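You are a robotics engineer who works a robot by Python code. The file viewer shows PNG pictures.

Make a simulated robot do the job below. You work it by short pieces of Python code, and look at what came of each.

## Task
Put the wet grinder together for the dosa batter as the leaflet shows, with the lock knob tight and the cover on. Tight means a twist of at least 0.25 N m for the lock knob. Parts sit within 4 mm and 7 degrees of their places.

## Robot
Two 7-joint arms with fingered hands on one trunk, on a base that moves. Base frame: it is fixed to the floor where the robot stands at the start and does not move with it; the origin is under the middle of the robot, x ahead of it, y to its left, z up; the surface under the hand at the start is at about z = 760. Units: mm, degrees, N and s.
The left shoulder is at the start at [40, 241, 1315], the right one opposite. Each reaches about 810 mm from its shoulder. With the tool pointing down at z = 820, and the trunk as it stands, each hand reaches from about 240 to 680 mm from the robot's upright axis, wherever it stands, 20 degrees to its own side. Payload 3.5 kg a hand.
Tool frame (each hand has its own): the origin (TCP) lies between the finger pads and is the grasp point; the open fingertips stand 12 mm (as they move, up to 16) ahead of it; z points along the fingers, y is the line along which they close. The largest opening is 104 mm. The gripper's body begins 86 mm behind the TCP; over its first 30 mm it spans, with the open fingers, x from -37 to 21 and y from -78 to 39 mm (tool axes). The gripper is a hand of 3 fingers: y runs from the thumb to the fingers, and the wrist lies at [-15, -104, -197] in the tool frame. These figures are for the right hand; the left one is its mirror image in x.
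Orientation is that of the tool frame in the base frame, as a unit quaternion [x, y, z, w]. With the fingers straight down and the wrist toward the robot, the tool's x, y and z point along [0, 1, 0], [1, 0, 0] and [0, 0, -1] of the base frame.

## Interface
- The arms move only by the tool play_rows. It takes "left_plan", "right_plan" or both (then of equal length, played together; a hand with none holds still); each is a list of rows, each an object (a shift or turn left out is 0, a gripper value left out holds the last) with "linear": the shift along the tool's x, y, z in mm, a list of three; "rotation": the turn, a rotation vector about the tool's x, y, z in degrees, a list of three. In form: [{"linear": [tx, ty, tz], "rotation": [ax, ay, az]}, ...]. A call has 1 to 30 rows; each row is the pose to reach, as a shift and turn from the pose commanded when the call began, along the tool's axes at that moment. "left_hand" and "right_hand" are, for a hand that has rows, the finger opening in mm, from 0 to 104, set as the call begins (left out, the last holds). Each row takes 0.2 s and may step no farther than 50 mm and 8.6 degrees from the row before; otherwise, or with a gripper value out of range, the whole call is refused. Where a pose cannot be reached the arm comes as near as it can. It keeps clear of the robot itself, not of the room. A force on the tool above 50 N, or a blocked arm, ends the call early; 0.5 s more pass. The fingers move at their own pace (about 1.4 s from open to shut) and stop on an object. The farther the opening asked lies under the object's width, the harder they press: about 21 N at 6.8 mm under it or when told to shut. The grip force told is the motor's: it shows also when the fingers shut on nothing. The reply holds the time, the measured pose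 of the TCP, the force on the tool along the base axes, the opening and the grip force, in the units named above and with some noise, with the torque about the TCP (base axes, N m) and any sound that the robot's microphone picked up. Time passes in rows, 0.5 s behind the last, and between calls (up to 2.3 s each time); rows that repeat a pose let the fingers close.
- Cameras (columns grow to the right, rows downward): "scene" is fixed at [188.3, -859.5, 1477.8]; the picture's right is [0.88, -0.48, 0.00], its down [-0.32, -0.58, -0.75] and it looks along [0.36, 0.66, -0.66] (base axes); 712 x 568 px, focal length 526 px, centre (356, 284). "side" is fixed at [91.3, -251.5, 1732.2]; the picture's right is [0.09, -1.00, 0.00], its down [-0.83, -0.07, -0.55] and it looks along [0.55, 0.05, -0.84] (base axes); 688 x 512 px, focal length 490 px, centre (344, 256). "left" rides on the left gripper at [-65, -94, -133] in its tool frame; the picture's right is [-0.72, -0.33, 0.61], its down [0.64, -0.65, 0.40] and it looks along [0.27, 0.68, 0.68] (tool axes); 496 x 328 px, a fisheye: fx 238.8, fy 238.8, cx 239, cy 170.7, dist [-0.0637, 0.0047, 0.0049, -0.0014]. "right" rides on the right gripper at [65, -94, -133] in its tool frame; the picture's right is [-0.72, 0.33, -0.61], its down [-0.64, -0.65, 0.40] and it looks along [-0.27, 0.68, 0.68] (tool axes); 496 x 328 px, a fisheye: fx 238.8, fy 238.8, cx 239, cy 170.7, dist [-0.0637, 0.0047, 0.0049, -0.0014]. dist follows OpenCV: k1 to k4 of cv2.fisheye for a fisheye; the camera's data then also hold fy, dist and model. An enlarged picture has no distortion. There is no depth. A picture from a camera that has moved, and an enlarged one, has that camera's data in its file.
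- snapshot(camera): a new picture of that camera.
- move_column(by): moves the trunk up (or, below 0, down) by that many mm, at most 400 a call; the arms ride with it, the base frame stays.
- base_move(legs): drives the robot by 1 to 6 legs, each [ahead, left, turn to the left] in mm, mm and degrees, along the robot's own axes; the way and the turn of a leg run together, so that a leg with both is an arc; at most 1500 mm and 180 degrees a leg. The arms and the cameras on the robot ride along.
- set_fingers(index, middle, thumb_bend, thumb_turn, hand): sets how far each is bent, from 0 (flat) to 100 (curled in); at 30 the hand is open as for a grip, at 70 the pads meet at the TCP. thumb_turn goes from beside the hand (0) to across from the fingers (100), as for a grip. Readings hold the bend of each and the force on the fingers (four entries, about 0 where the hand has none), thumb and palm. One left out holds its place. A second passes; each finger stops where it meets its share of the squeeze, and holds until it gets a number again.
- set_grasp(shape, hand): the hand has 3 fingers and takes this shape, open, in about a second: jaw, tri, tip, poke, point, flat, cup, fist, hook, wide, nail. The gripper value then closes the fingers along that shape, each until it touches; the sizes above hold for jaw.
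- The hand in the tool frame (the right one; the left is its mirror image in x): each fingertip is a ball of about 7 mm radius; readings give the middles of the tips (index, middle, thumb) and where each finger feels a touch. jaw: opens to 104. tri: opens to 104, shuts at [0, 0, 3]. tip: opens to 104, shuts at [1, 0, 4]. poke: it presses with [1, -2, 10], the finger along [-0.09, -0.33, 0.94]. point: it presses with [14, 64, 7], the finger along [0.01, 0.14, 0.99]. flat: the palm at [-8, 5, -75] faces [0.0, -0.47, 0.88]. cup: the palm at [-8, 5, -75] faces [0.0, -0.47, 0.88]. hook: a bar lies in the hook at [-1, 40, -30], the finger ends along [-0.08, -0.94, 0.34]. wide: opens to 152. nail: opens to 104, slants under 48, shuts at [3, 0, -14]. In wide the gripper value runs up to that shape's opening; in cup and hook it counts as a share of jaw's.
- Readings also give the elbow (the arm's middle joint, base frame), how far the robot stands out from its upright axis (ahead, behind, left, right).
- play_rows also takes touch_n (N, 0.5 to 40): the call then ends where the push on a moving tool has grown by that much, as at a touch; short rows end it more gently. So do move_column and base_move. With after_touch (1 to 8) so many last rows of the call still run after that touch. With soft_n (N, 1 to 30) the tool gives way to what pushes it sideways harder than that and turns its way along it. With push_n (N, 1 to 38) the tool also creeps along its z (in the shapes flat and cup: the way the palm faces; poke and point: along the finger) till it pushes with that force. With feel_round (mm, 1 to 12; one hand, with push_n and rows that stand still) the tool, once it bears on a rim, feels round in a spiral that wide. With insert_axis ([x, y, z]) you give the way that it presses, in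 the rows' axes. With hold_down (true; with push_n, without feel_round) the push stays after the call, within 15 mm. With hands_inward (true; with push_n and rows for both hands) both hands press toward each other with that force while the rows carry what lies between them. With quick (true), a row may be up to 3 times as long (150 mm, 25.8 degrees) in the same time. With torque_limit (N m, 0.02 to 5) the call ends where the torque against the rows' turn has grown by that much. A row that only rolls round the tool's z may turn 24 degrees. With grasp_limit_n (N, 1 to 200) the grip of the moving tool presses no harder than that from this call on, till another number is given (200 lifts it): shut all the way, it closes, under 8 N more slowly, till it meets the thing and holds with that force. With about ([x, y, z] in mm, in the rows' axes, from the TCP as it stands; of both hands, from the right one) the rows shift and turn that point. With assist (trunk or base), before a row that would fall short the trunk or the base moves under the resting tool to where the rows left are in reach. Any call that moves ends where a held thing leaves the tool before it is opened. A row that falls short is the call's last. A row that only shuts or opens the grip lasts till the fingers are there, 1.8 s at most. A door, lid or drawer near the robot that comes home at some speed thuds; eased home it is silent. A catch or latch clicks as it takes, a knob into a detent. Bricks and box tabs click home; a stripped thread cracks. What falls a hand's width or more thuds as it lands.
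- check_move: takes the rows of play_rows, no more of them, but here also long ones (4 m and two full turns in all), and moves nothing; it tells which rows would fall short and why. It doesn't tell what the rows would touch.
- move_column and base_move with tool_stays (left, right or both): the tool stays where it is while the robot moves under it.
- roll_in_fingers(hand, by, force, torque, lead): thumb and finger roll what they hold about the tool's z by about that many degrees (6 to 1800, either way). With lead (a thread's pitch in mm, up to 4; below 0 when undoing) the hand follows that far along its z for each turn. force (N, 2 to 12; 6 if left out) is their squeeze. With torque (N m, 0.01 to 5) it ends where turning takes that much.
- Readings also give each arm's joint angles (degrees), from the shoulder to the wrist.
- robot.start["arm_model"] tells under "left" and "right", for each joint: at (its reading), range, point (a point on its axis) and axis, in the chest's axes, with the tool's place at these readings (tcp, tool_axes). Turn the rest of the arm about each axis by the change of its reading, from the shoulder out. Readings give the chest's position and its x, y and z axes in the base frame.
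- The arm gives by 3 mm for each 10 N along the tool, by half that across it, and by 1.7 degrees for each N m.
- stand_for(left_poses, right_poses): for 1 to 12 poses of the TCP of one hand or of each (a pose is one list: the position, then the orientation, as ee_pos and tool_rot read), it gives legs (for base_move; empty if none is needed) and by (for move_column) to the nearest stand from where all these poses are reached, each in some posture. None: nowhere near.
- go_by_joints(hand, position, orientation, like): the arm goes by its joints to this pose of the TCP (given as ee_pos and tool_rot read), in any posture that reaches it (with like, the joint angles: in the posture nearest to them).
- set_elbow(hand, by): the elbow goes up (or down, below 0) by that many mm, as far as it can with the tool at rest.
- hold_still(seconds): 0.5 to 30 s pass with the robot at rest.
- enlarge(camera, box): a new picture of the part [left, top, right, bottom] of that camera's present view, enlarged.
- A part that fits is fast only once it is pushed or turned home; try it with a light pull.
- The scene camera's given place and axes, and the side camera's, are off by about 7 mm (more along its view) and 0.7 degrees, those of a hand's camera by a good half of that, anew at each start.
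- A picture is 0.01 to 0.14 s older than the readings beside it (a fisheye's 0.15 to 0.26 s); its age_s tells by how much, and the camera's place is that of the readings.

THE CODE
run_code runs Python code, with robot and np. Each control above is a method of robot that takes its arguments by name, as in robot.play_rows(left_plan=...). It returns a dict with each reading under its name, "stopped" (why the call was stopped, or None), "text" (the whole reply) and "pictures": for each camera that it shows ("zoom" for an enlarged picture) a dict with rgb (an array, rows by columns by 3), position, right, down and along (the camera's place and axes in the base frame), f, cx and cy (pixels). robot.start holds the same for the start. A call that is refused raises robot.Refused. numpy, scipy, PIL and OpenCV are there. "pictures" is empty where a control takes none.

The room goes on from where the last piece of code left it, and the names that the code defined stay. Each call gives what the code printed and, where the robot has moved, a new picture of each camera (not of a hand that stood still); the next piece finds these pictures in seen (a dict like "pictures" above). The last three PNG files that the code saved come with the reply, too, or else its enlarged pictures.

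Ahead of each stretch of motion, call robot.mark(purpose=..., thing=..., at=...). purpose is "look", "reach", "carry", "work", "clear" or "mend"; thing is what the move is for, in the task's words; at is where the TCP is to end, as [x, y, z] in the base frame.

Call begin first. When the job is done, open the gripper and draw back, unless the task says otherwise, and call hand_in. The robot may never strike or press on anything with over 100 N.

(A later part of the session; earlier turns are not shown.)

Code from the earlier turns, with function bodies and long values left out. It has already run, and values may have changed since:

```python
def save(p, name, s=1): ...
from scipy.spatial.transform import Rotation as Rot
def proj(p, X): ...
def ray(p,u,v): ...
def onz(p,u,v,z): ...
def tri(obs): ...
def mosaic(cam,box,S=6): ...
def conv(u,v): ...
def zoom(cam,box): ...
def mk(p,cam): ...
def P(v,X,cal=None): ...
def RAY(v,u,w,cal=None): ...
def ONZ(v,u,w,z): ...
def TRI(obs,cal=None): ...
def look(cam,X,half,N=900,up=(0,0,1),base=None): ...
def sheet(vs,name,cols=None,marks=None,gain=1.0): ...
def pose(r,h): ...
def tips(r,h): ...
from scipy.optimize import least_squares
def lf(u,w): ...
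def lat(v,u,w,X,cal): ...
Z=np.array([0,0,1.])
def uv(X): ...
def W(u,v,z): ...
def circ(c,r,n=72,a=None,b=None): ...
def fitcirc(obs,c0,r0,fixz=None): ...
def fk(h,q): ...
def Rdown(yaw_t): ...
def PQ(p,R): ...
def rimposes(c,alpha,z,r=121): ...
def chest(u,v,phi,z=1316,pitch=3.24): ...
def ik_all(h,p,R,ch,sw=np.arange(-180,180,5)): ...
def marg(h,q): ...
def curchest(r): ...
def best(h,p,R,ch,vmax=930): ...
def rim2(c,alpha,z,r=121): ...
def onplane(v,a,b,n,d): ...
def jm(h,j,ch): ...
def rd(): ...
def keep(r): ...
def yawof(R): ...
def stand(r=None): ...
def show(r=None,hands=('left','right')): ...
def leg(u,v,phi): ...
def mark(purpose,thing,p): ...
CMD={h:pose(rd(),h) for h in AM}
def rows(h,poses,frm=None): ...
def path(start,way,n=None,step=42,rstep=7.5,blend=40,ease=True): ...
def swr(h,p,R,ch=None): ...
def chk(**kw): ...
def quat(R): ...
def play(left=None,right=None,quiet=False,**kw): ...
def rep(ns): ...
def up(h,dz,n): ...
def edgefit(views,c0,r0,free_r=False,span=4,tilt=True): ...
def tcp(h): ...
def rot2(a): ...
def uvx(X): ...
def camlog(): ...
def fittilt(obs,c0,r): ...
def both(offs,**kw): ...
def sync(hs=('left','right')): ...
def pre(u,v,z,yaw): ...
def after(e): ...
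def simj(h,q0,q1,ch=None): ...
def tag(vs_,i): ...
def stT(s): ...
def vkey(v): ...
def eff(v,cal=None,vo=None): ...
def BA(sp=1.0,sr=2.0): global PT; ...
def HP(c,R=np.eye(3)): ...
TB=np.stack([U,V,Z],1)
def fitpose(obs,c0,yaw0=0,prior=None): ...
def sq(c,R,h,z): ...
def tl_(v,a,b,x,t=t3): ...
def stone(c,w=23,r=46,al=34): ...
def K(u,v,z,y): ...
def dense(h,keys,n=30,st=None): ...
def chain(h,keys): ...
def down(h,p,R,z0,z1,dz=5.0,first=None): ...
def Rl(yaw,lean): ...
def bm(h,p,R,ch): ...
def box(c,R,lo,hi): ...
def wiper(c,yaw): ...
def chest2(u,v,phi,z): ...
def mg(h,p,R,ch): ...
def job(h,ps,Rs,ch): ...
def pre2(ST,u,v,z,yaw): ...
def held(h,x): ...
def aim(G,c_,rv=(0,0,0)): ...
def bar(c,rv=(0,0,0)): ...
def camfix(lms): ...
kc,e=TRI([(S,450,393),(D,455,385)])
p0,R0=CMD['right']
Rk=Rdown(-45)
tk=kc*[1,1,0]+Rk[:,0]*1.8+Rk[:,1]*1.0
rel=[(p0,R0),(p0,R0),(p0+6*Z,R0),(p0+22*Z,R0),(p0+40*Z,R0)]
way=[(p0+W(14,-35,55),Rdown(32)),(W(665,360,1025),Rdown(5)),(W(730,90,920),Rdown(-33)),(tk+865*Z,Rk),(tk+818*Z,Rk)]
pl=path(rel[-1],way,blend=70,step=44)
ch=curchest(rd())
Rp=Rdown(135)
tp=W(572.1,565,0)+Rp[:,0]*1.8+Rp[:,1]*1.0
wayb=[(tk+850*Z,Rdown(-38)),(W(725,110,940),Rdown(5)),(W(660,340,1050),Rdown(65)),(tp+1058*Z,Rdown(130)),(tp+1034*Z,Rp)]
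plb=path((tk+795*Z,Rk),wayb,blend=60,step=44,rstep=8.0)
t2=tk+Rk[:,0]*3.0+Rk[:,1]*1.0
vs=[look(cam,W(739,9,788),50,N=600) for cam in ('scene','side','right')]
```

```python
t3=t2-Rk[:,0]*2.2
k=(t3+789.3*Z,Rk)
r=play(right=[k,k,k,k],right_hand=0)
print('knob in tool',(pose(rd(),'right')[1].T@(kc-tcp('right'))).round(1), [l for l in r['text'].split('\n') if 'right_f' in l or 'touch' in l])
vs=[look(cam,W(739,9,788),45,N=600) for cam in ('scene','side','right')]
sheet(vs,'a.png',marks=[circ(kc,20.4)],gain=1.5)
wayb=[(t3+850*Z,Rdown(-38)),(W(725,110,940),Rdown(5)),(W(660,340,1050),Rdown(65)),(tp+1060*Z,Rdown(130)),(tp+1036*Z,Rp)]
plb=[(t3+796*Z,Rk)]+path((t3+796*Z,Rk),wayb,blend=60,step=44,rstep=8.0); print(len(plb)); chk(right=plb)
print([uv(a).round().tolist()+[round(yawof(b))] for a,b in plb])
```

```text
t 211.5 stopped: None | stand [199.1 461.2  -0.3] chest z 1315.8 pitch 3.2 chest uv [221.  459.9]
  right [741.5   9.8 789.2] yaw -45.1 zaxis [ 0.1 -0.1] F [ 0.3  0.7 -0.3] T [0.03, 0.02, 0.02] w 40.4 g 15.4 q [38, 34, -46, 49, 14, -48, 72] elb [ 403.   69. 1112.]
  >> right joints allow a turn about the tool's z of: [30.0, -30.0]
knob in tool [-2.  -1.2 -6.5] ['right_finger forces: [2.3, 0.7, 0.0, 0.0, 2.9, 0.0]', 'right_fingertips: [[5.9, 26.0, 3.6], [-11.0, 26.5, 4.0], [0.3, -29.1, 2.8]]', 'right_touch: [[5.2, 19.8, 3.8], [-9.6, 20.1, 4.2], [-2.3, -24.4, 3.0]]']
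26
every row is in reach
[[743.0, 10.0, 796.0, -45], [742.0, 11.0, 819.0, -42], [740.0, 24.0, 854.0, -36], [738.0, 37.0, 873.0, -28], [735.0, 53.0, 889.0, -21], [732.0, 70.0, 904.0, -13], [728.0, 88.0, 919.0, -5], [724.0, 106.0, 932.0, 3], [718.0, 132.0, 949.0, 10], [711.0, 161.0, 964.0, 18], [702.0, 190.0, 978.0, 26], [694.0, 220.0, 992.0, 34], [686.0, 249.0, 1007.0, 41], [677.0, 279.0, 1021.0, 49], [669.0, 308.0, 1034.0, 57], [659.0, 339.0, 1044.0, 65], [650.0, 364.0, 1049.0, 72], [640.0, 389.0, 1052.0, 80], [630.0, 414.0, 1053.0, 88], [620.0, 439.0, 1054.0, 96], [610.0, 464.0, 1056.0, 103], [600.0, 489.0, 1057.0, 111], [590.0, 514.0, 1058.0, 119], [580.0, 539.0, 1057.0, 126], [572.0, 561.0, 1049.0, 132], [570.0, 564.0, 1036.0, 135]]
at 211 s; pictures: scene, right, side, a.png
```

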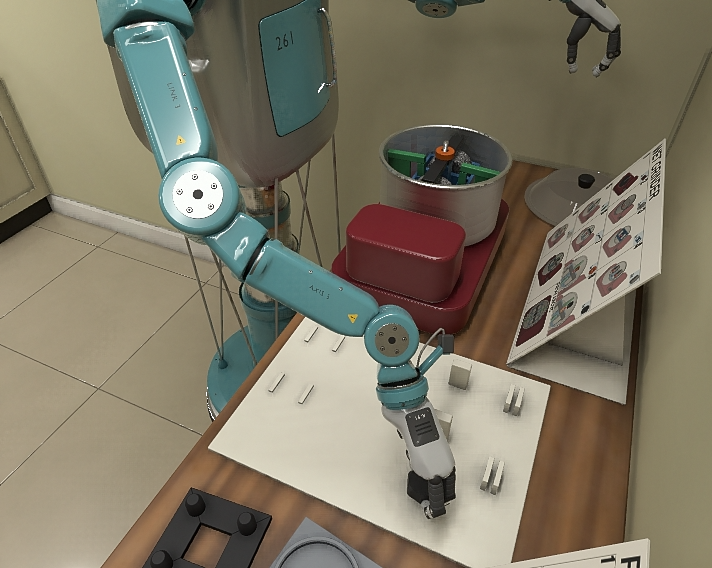

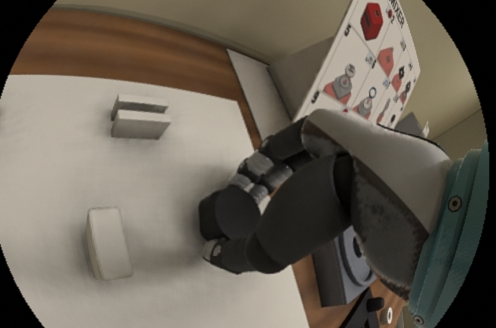

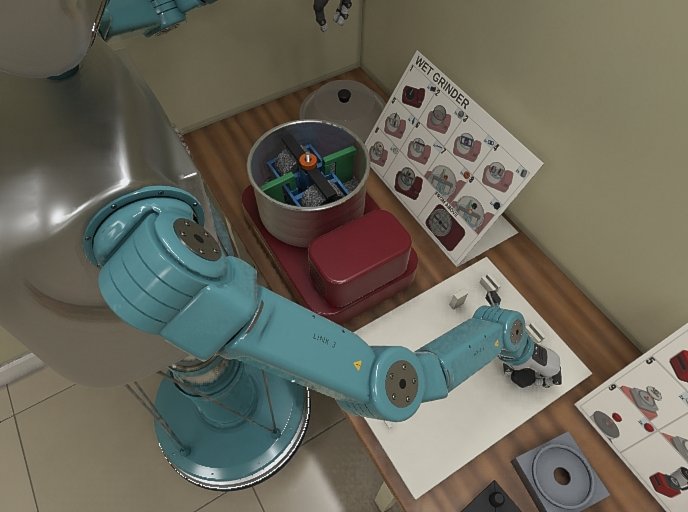

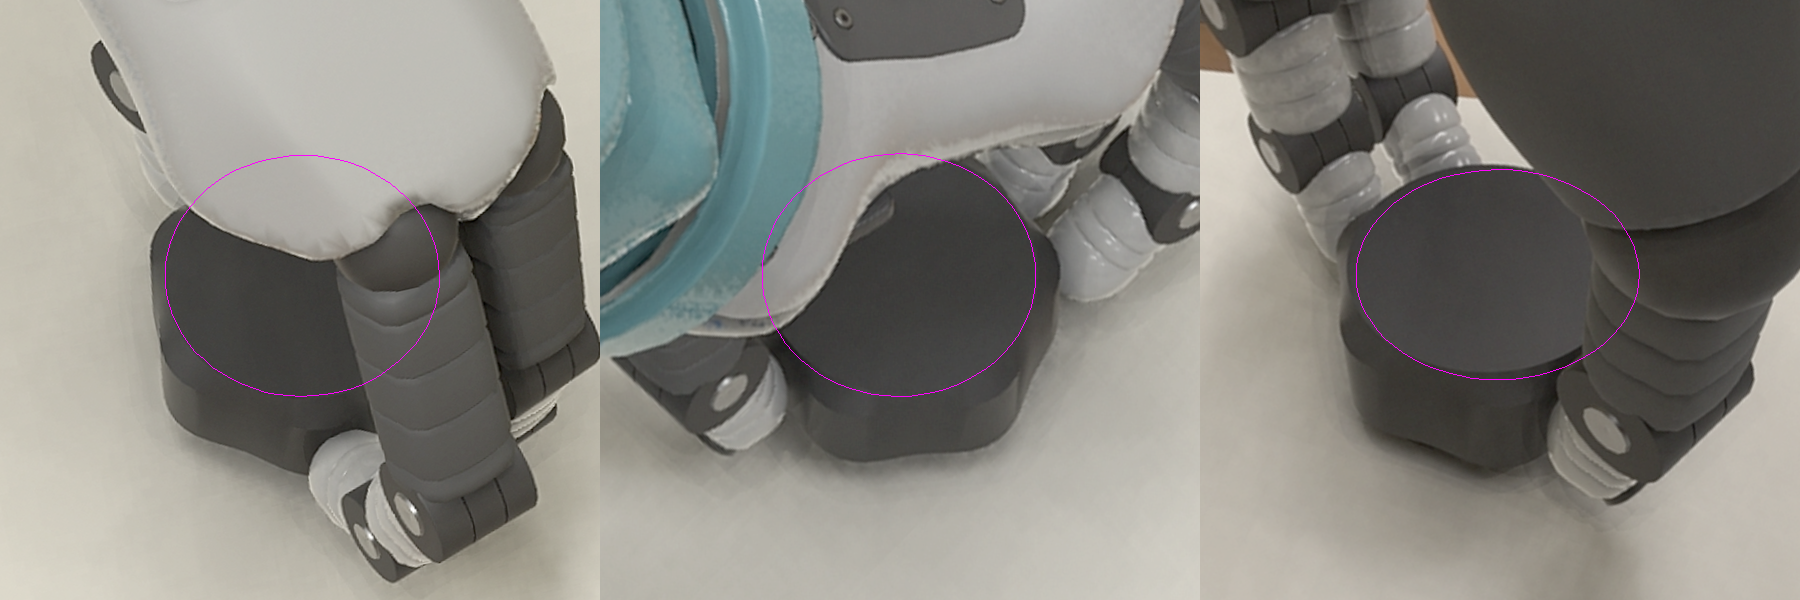

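```python
mark('carry','lock knob',tp+1020*Z)
r=play(right=plb)
print([l for l in r['text'].split('\n') if 'right_f' in l or 'touch' in l])
vs=[look(cam,W(572,565,1018),45,N=900) for cam in ('scene','side','right')]
vs.append(look('left',W(572,565,1018),45,N=900) if False else vs[-1])
sheet(vs,'a.png',cols=2,gain=1.7)
```

```text
t 217.2 stopped: None | stand [199.1 461.2  -0.3] chest z 1315.7 pitch 3.2 chest uv [221.2 459.9]
  right [ 571.8  563.5 1035. ] yaw 134.8 zaxis [ 0.2 -0.2] F [ 0.6  0.7 -0.1] T [0.04, -0.0, 0.0] w 36.5 g 21.1 q [71, -2, -73, 70, 97, -84, -68] elb [ 522.  257. 1205.]
  >> right joints allow a turn about the tool's z of: [190.0, -40.0]
['right_finger forces: [11.4, 6.8, 0.1, 0.0, 17.8, 0.1]', 'right_fingertips: [[6.8, 25.7, 3.6], [-11.2, 27.0, 2.8], [-0.6, -26.9, 2.7]]', 'right_touch: [[5.2, 21.4, 4.6], [-10.7, 21.4, 2.6], [-0.9, -21.0, 2.8]]']
at 217 s; pictures: scene, right, side, a.png
```

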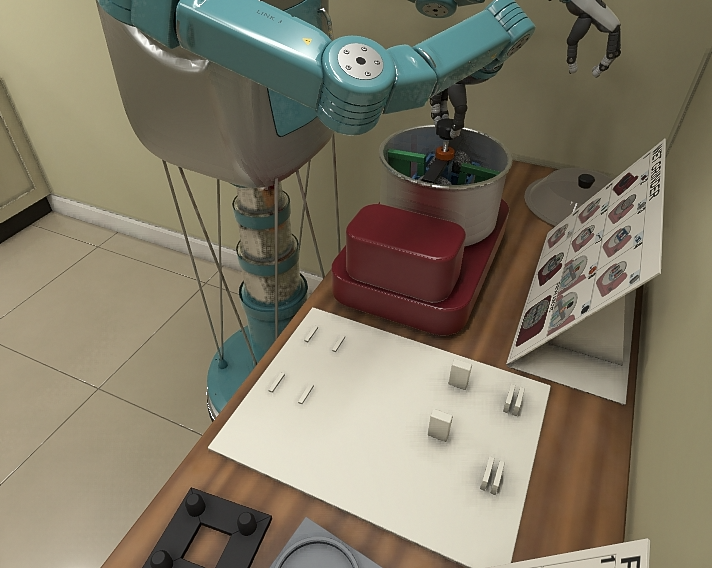

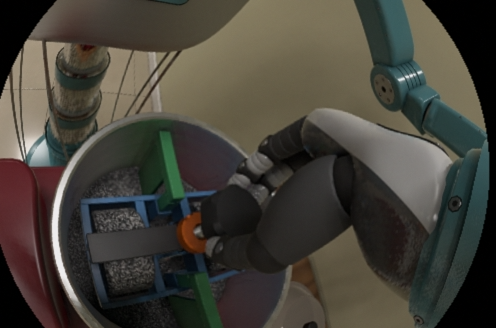

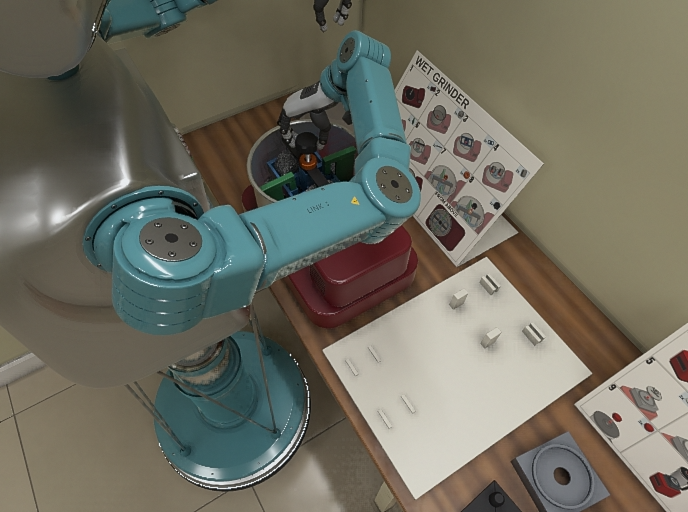

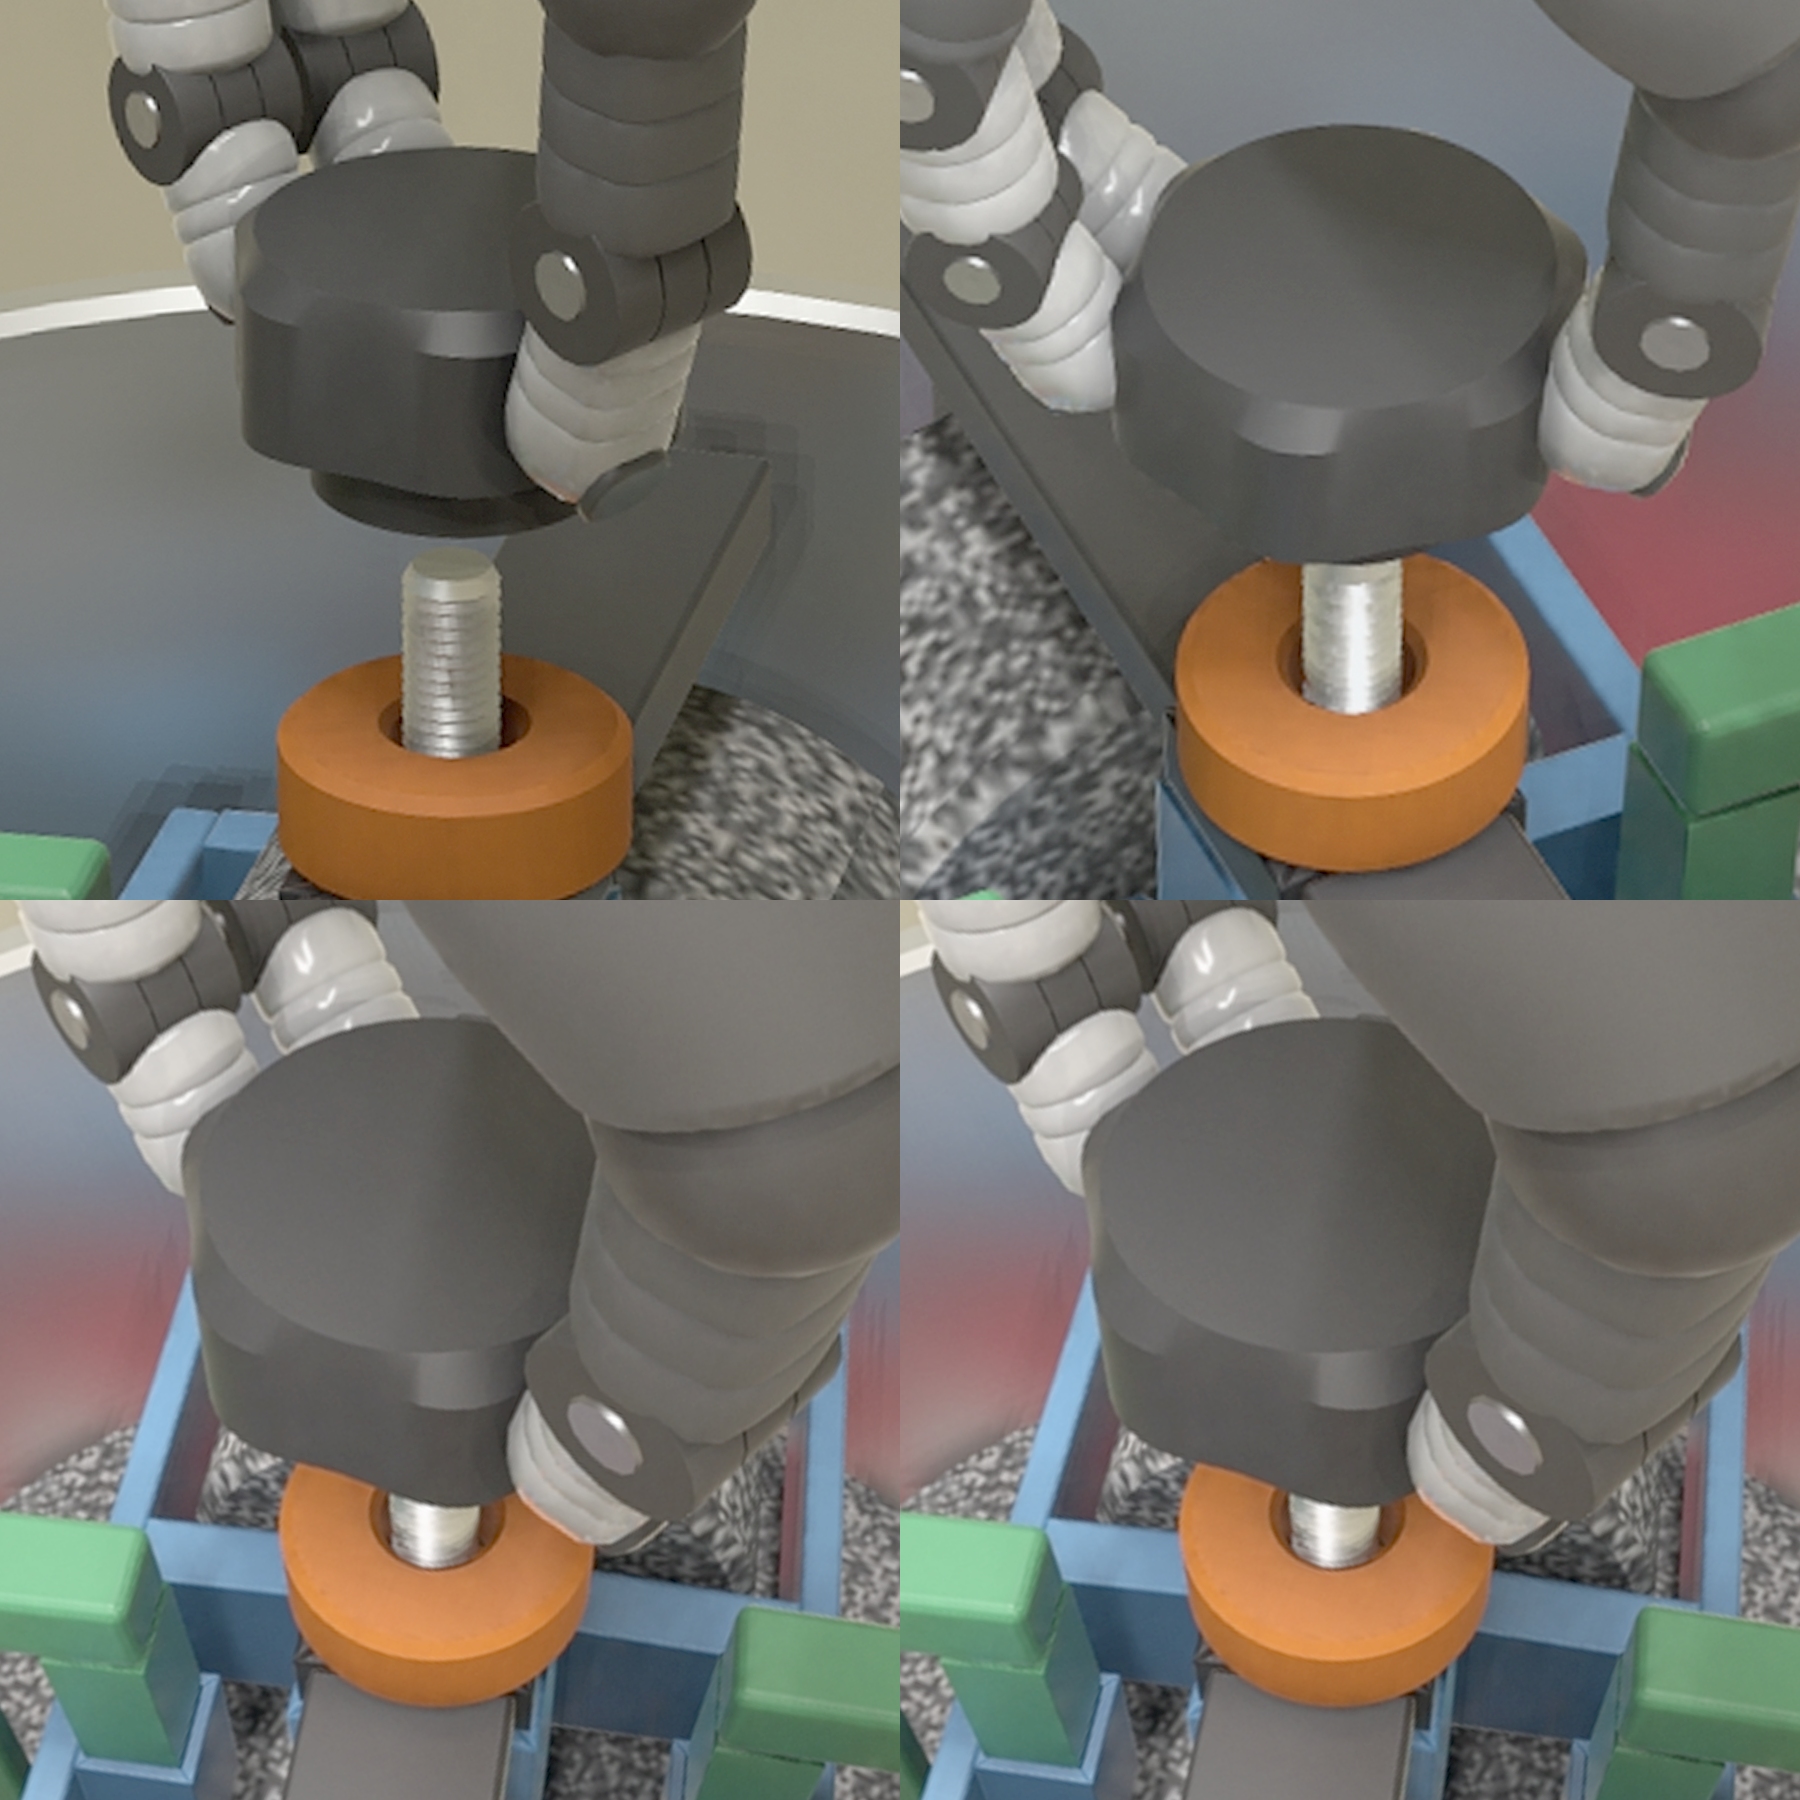

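```python
S,D,A,_=vs
def fitcirc(obs,x0,rads):
    """obs: (view,u,v,ring index,dz); x: centre uvz, tilt about u, about v, radii"""
    def res(x):
        R=Rot.from_rotvec([x[3],x[4],0],degrees=True).as_matrix(); out=[]
        for v,a,b,i,dz in obs:
            cc=TB@(x[:3]+R@[0,0,dz]); q=P(v,circ(cc,x[5+i],720,TB@R[:,0],TB@R[:,1])); d=np.linalg.norm(q-[a,b],axis=1); j=d.argmin()
            t=q[(j+1)%720]-q[j-1 if j else 719]; t/=np.linalg.norm(t); e=np.array([a,b])-q[j]
            out.append((t[0]*e[1]-t[1]*e[0])*np.linalg.norm(cc-eff(v)[0])/v['f'])
        return np.array(out)
    o=least_squares(res,list(x0)+[0,0]+list(rads),diff_step=None,x_scale=1.0); print('centre',o.x[:3].round(2),'tilt',o.x[3:5].round(2),'r',o.x[5:].round(2),'res',o.fun.round(2)); return o.x
ob=[(D,244,265,0,0),(D,658,265,0,0),(D,452,124,0,0),(D,452,406,0,0),(D,300,361,0,0),(D,600,364,0,0),(D,600,166,0,0),(D,300,170,0,0),(S,252,235,0,0),(S,458,146,0,0),(S,458,311,0,0),(S,350,160,0,0),(S,330,296,0,0),(S,311,478,1,-27.4),(S,452,538,1,-27.4),(S,350,518,1,-27.4),(S,560,520,1,-27.4)]
x=fitcirc(ob,(572,565,1041),(20.4,14.3))
Rw=Rot.from_rotvec([x[3],x[4],0],degrees=True).as_matrix(); print('bottom',(x[:3]+Rw@[0,0,-27.4]).round(2))
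X,e=TRI([(S,452,564),(D,452,560)]); print('shaft tip',uv(ONZ(S,452,564,1005.3)))
X,e=TRI([(S,451,700),(D,452,640)]); print(uv(X),e)
sheet(vs,'a.png',cols=2,gain=1.7,marks=[circ(TB@x[:3],x[5],72,TB@Rw[:,0],TB@Rw[:,1]),circ(TB@(x[:3]+Rw@[0,0,-27.4]),x[6],72,TB@Rw[:,0],TB@Rw[:,1]),np.array([W(572.1,565,985),W(572.1,565,1045)])])
```

```text
centre [ 572.7  566.4 1042.1] tilt [-0.6 -0.1] r [20.4 14.8] res [-0.1  0.   0.1 -0.4 -0.4 -0.1  0.2  0.   0.4 -0.1  0.2 -0.3  0.5  0.2 -0.1 -0.  -0.3]
bottom [ 572.8  566.1 1014.7]
shaft tip [ 572.2  565.1 1005.3]
[572.2 565.1 990.1] [0.2 0.2]
at 217 s; pictures: a.png
```

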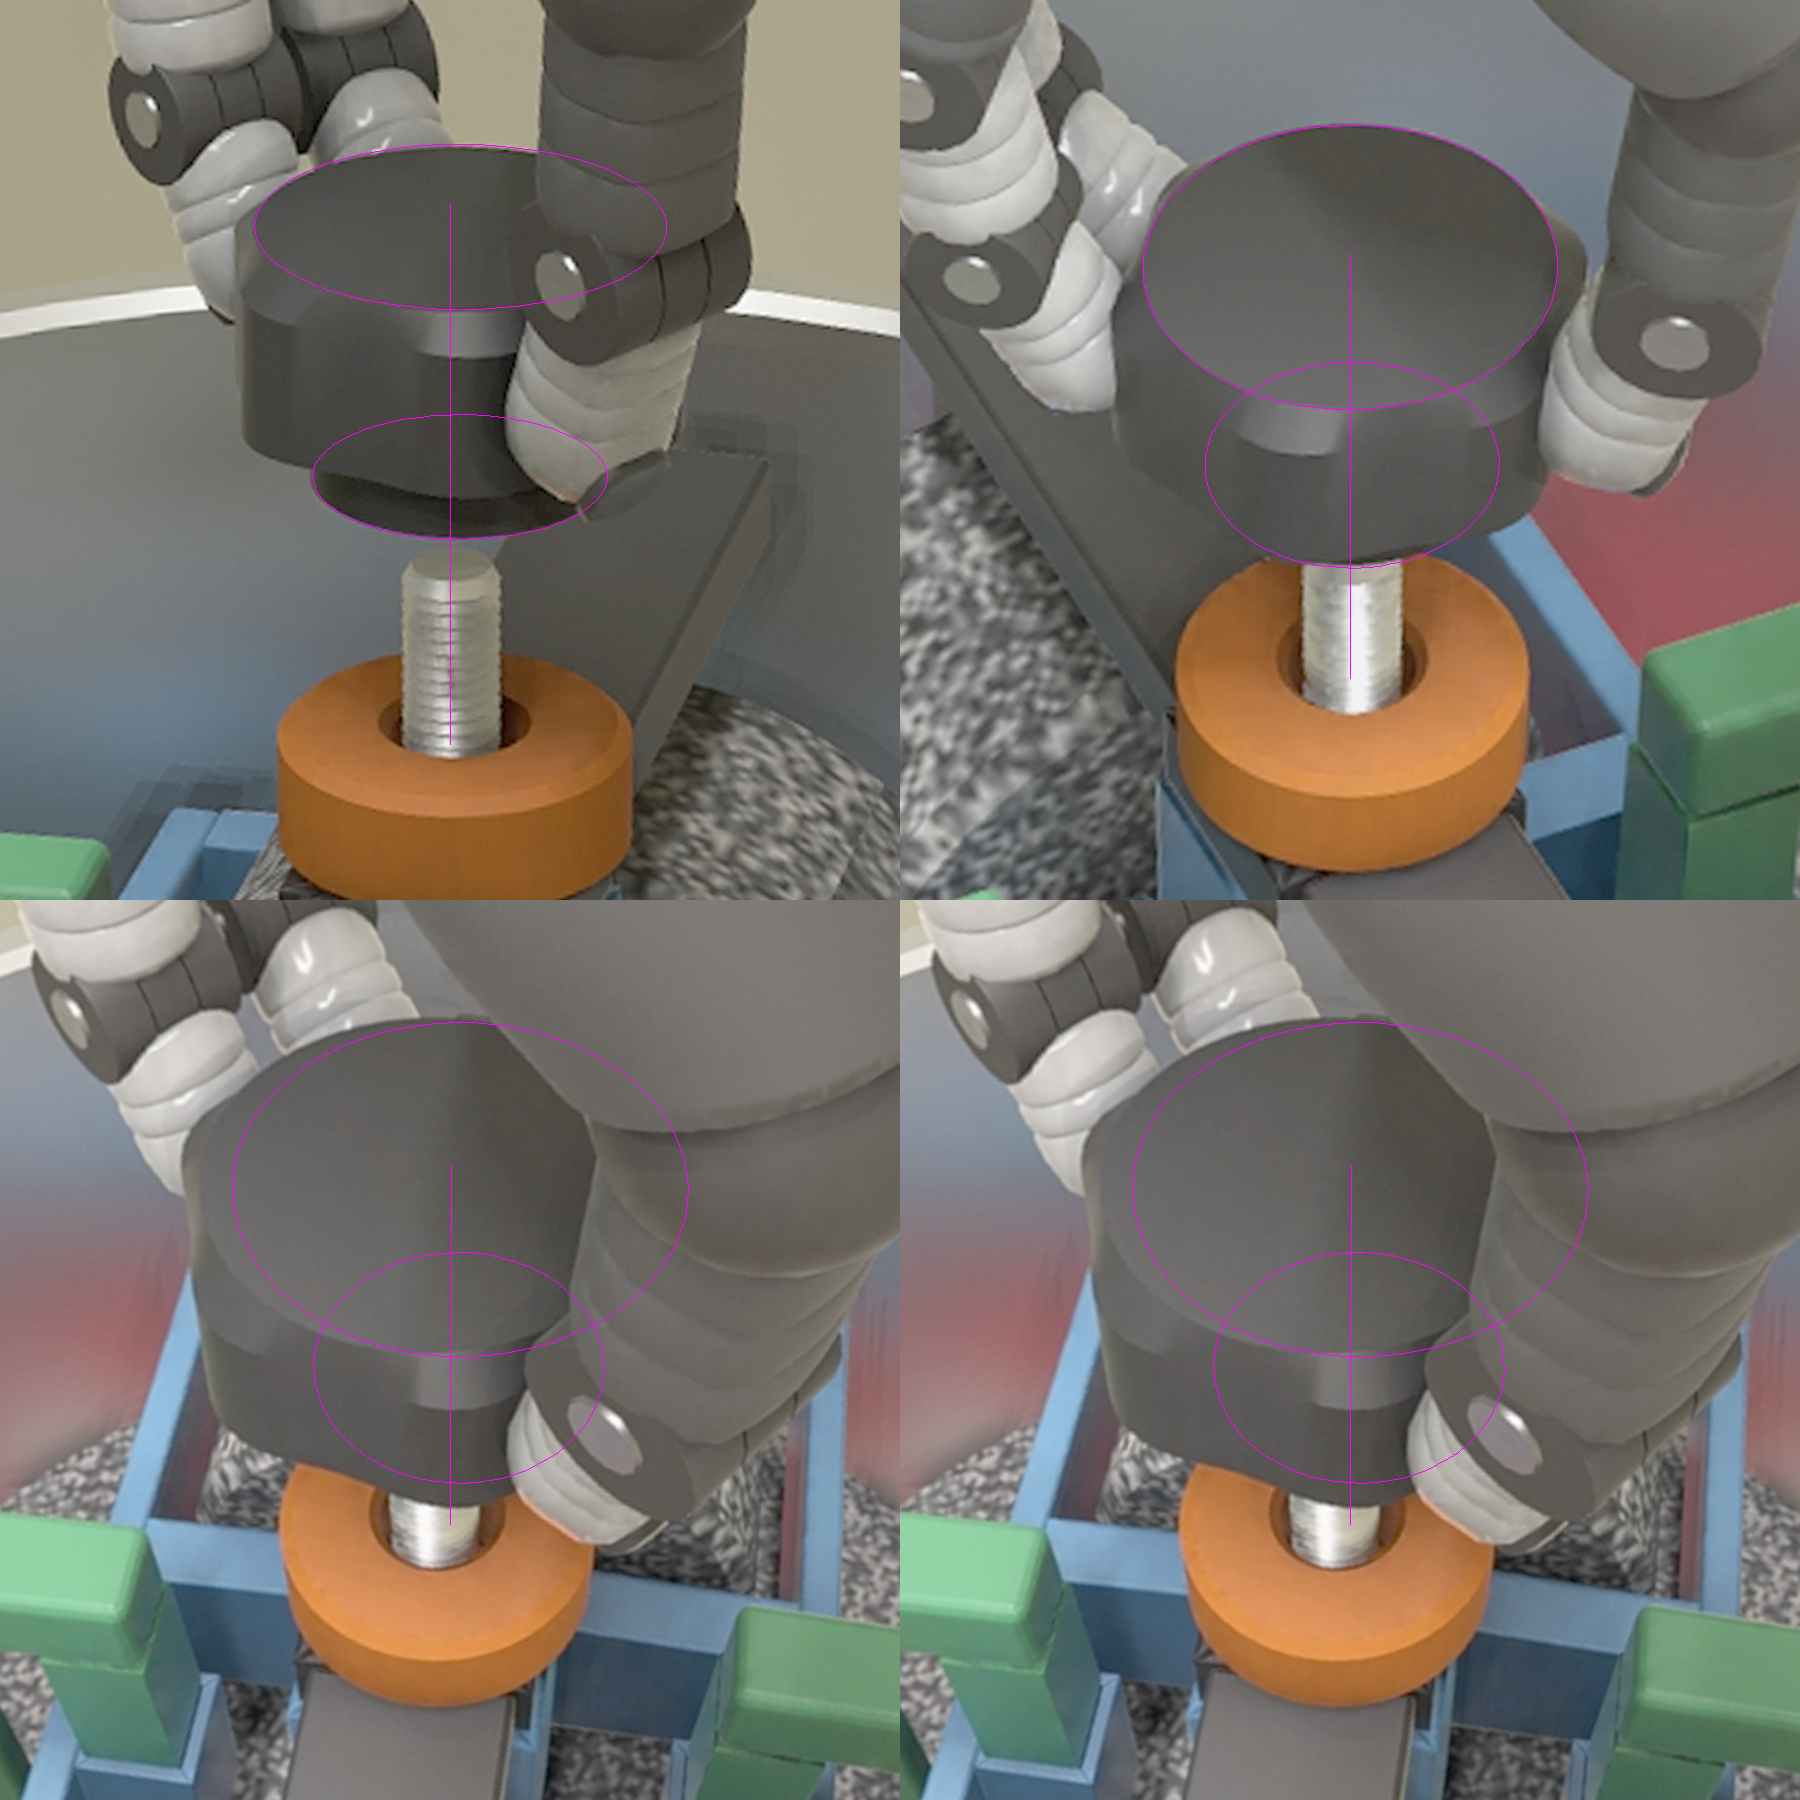

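```python
p0,R0=CMD['right']; pxy=p0+W(-0.4,-0.9,0)
pl=down('right',pxy,R0,1036,1008,4)
r=play(right=pl,touch_n=3.5)
if r['stopped']: CMD['right']=(pxy*[1,1,0]+(tcp('right')[2])*Z,R0)
print([l for l in r['text'].split('\n') if 'right_f' in l or 'touch' in l])
vs=[look(cam,W(572,565,1005),45,N=900) for cam in ('scene','side')]
sheet(vs,'a.png',gain=1.7,marks=[np.array([W(572.1,565,985),W(572.1,565,1045)])]+[circ(W(572.1,565,z),14.8) for z in (987.4,997.4)])
```

```text
t 219.2 stopped: stopped in row 7 (right hand): the force on the tool changed by as much as was asked; the commanded pose now lies on the row's line, as far along as the tool got | stand [199.1 461.2  -0.3] chest z 1316.2 pitch 3.2 chest uv [220.9 459.8]
  right [ 571.7  563.5 1013.8] yaw 134.8 zaxis [0.1 0.1] F [-0.4  0.   1. ] T [0.0, 0.04, -0.05] w 36.4 g 20.8 q [71, -2, -77, 68, 99, -80, -70] elb [ 517.  256. 1205.]
  >> right joints allow a turn about the tool's z of: [190.0, -40.0] | stopped in row 7 (right hand): the force on the tool changed by as much as was asked; the commanded pose now lies on the row's line, as far along as the tool got
['right_finger forces: [11.6, 7.0, 0.1, 0.0, 18.2, 0.0]', 'right_fingertips: [[6.8, 25.7, 3.6], [-11.6, 24.4, 2.7], [-0.7, -26.8, 3.4]]', 'right_touch: [[4.7, 20.6, 4.1], [-10.0, 21.3, 3.6], [-1.9, -22.8, 2.3]]']
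at 219 s; pictures: scene, right, side, a.png
```

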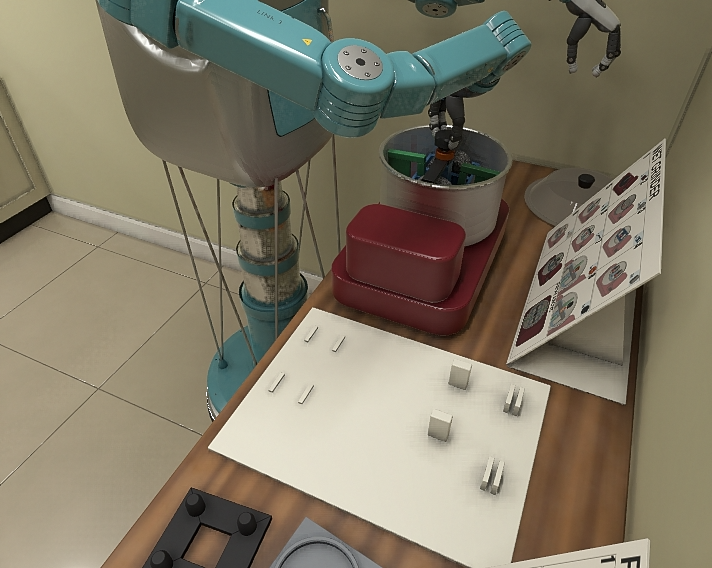

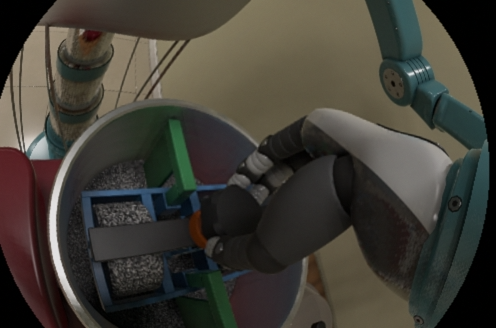

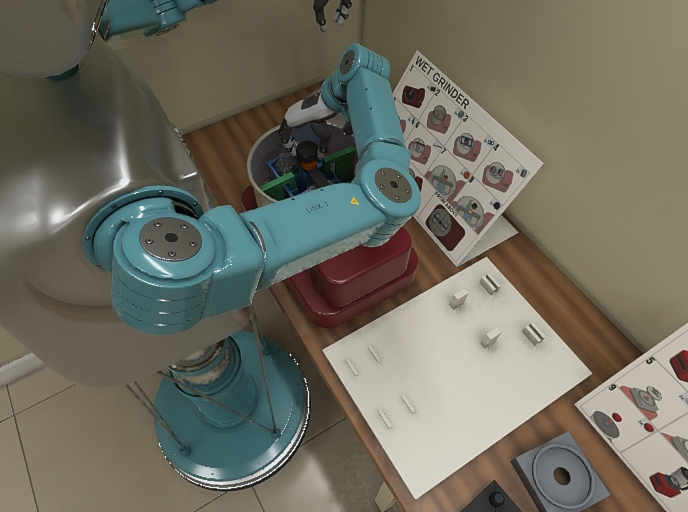

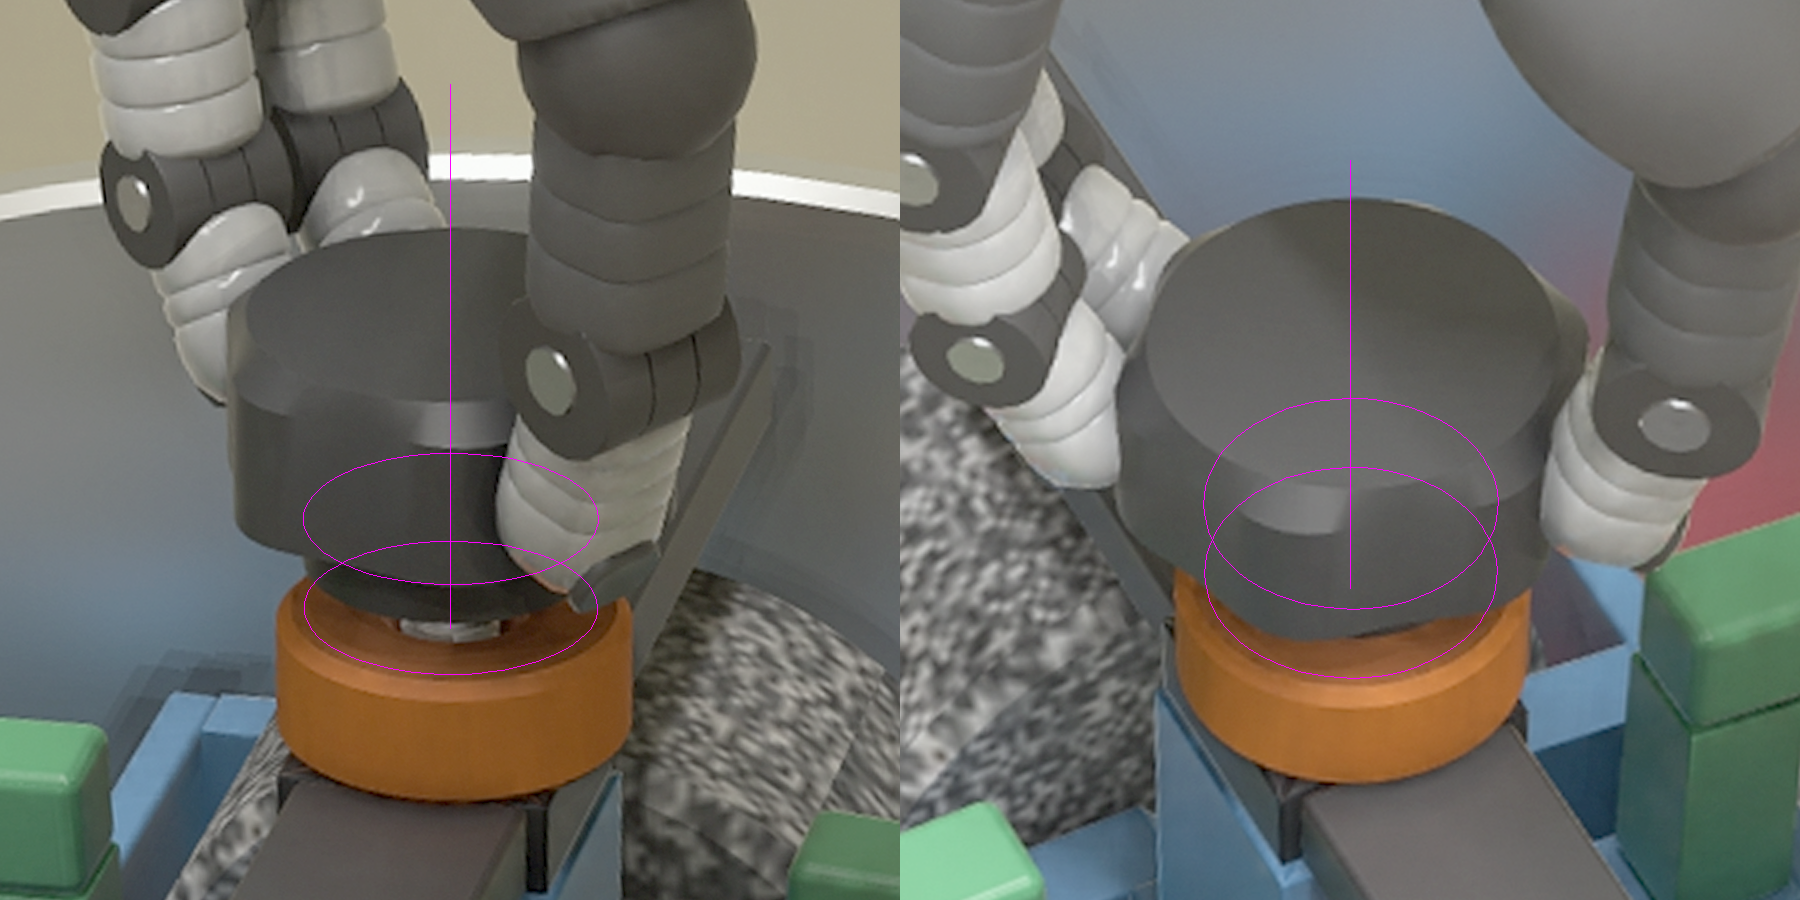

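```python
AX=W(572.1,565.1,0); AB=np.array([-1.8,0,0])
def kp(yaw,z): R_=Rdown(yaw); return (AX+z*Z-R_@AB,R_)
def ease(a,b,step):
    n=int(np.ceil(abs(b-a)/step+0.9)); w=np.ones(n); w[0]=.55; w[-1]=.55; return a+(b-a)*np.cumsum(w)/w.sum()
z0=CMD['right'][0][2]
ys=ease(135,-30,15); print(ys.round())
pl=[kp(y,z0) for y in ys]
chk(right=pl)
mark('work','lock knob',pl[-1][0])
try:
    r=play(right=pl,push_n=3,torque_limit=0.3)
except robot.Refused as e: print('refused',e)
print([l for l in r['text'].split('\n') if 'right_f' in l or 'touch' in l])
vs=[look(cam,W(572,565,1005),45,N=900) for cam in ('scene','right')]
sheet(vs,'a.png',gain=1.7,marks=[circ(W(572.1,565,z),14.8) for z in (987.4,997.4)])
```

```text
[127. 112.  97.  82.  67.  53.  38.  23.   8.  -7. -22. -30.]
every row is in reach
t 222.1 stopped: None | stand [199.1 461.2  -0.3] chest z 1316.2 pitch 3.2 chest uv [220.9 459.6]
  right [ 574.6  567.5 1012.2] yaw -30.2 zaxis [0.2 0.3] F [-0.5  0.7  3.4] T [-0.03, -0.0, 0.06] w 36.4 g 21.1 q [69, -16, -90, 86, 36, -116, 122] elb [ 498.  327. 1201.]
  >> right joints allow a turn about the tool's z of: [20.0, -200.0]
['right_finger forces: [12.4, 7.1, 0.0, 0.0, 18.5, 0.1]', 'right_fingertips: [[6.0, 25.1, 3.6], [-11.9, 26.1, 4.1], [0.1, -26.9, 3.4]]', 'right_touch: [[4.4, 20.8, 4.1], [-10.5, 21.4, 3.7], [-0.5, -21.5, 3.0]]']
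at 222 s; pictures: scene, right, side, a.png
```

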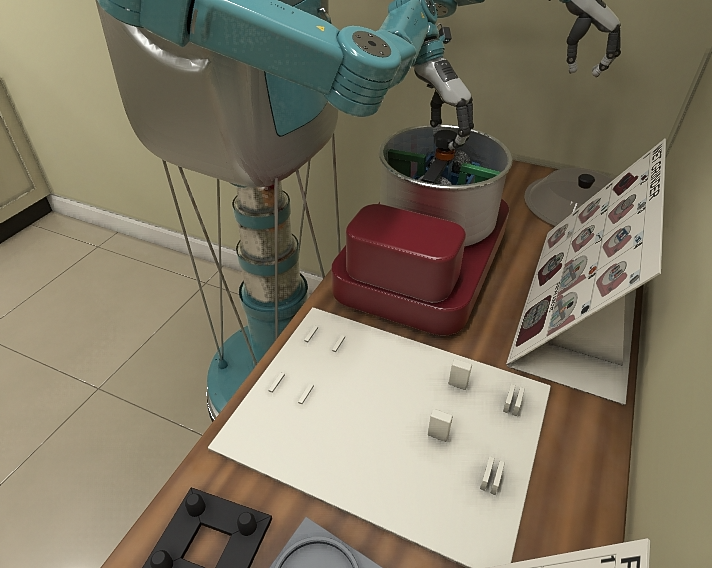

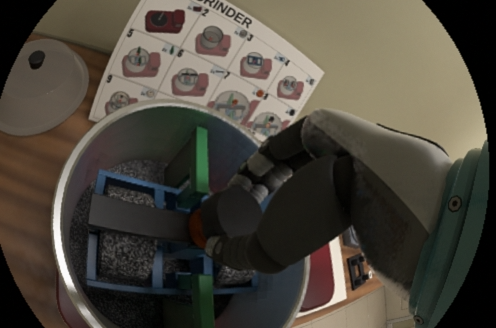

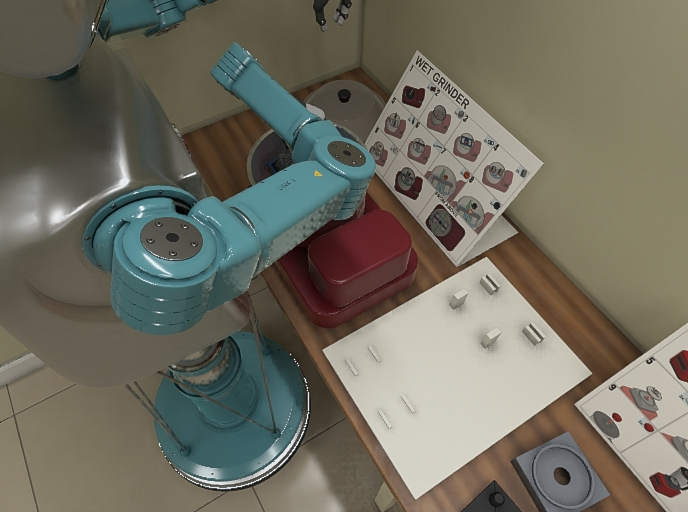

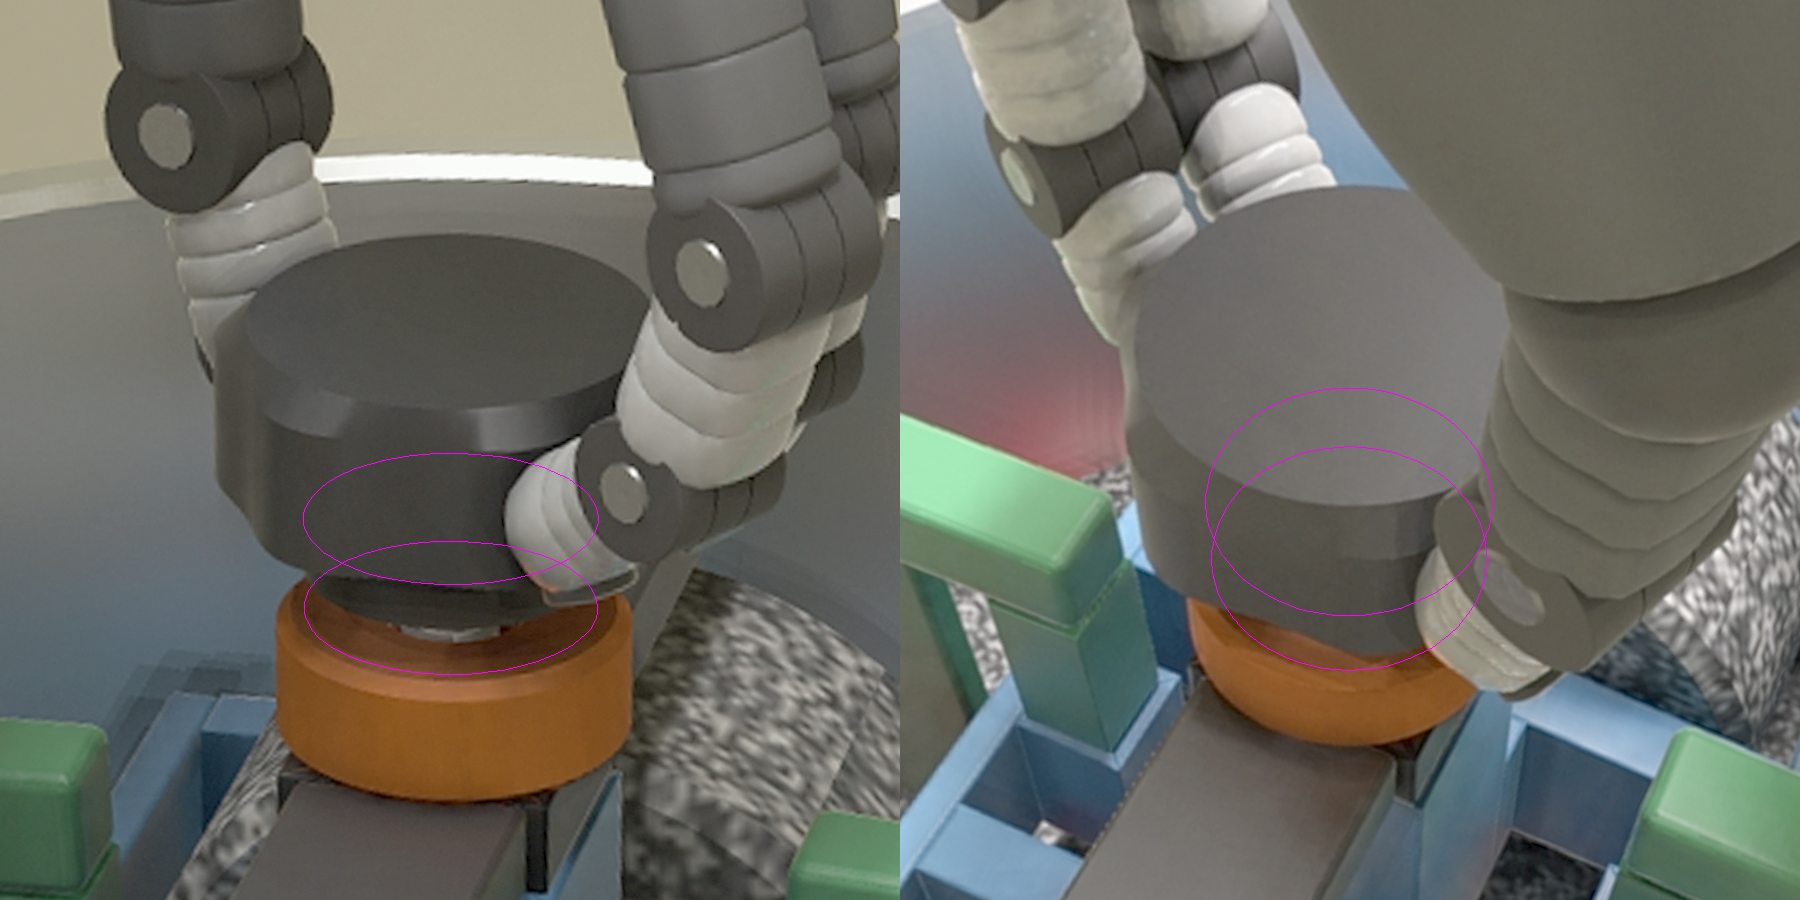

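```python
CMD['right']=kp(-30,1011.8); KN=dict(yaw=-30,z=1011.8,turned=165)
def rewind(to=160,op=58):
    y0,z=KN['yaw'],KN['z']
    pl=[CMD['right']]+[kp(y,z) for y in ease(y0,to,23.5)]
    mark('work','lock knob',pl[-1][0])
    r=play(right=pl,right_hand=op,quiet=True); KN['yaw']=to
    print('rewound',r['clock'],r['stopped'],uv(r['right_ee_pos']),round(yawof(pose(r,'right')[1]),1),'F',uv(r['right_wrist_force']),'q',np.round(r['right_joint angles']).astype(int).tolist()); return r
def turn(to=-20,step=20,tl=0.25,close=True,**kw):
    y0,z=KN['yaw'],KN['z']
    pl=([CMD['right']] if close else [])+[kp(y,z-1.5*(y0-y)/360) for y in ease(y0,to,step)]
    mark('work','lock knob',pl[-1][0])
    r=play(right=pl,right_hand=0,torque_limit=tl,quiet=True,**kw)
    y=yawof(pose(r,'right')[1]) if r['stopped'] else to
    KN['turned']+=y0-y; KN['yaw']=y; KN['z']=z-1.5*(y0-y)/360
    if r['stopped']: CMD['right']=kp(y,KN['z'])
    show(r,['right']); print('turned',KN['turned'],[l for l in r['text'].split('\n') if 'right_finger f' in l]); return r
def gapview(name='a.png'):
    v=look('scene',W(572.1,565.1,1003),28,N=900); sheet([v],name,gain=1.8,marks=[circ(W(572.1,565.1,z),14.8)[36:] for z in (987.4,)]+[circ(W(572.1,565.1,987.4+27.4+g),20.4)[4:32] for g in (0,2,4)]); return v
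chk(right=[kp(y,1011.8) for y in ease(-30,160,23.5)]+[kp(y,1011.8) for y in ease(160,-20,20)])
r=rewind(); r=turn()
v=gapview()
```

```text
right hand would fall short: row 9, 10 (row 9: joint 2, 6 at its end (1 is at the shoulder); short by 2.0 mm and 141.0 degrees; another posture of the arm reaches the last pose; with assist the robot looks for a place from which the rows are in reach)
rewound 225.7 None [ 571.4  562.3 1012.4] 160.2 F [ 0.4 -0.   0.1] q [78, -13, -88, 48, 113, -91, -100]
t 229.1 stopped: None | stand [199.1 461.2  -0.3] chest z 1317.1 pitch 3.2 chest uv [220.8 460.5]
  right [ 573.5  567.4 1010.5] yaw -20.0 zaxis [0.2 0.3] F [ 1.5 -3.6 -0.1] T [-0.04, -0.01, 0.04] w 36.0 g 20.9 q [68, -12, -90, 91, 31, -113, 113] elb [ 502.  307. 1190.]
  >> right joints allow a turn about the tool's z of: [30.0, -190.0]
turned 345 ['right_finger forces: [12.9, 8.6, 0.0, 0.0, 18.4, 0.0]']
at 229 s; pictures: scene, right, side, a.png
```

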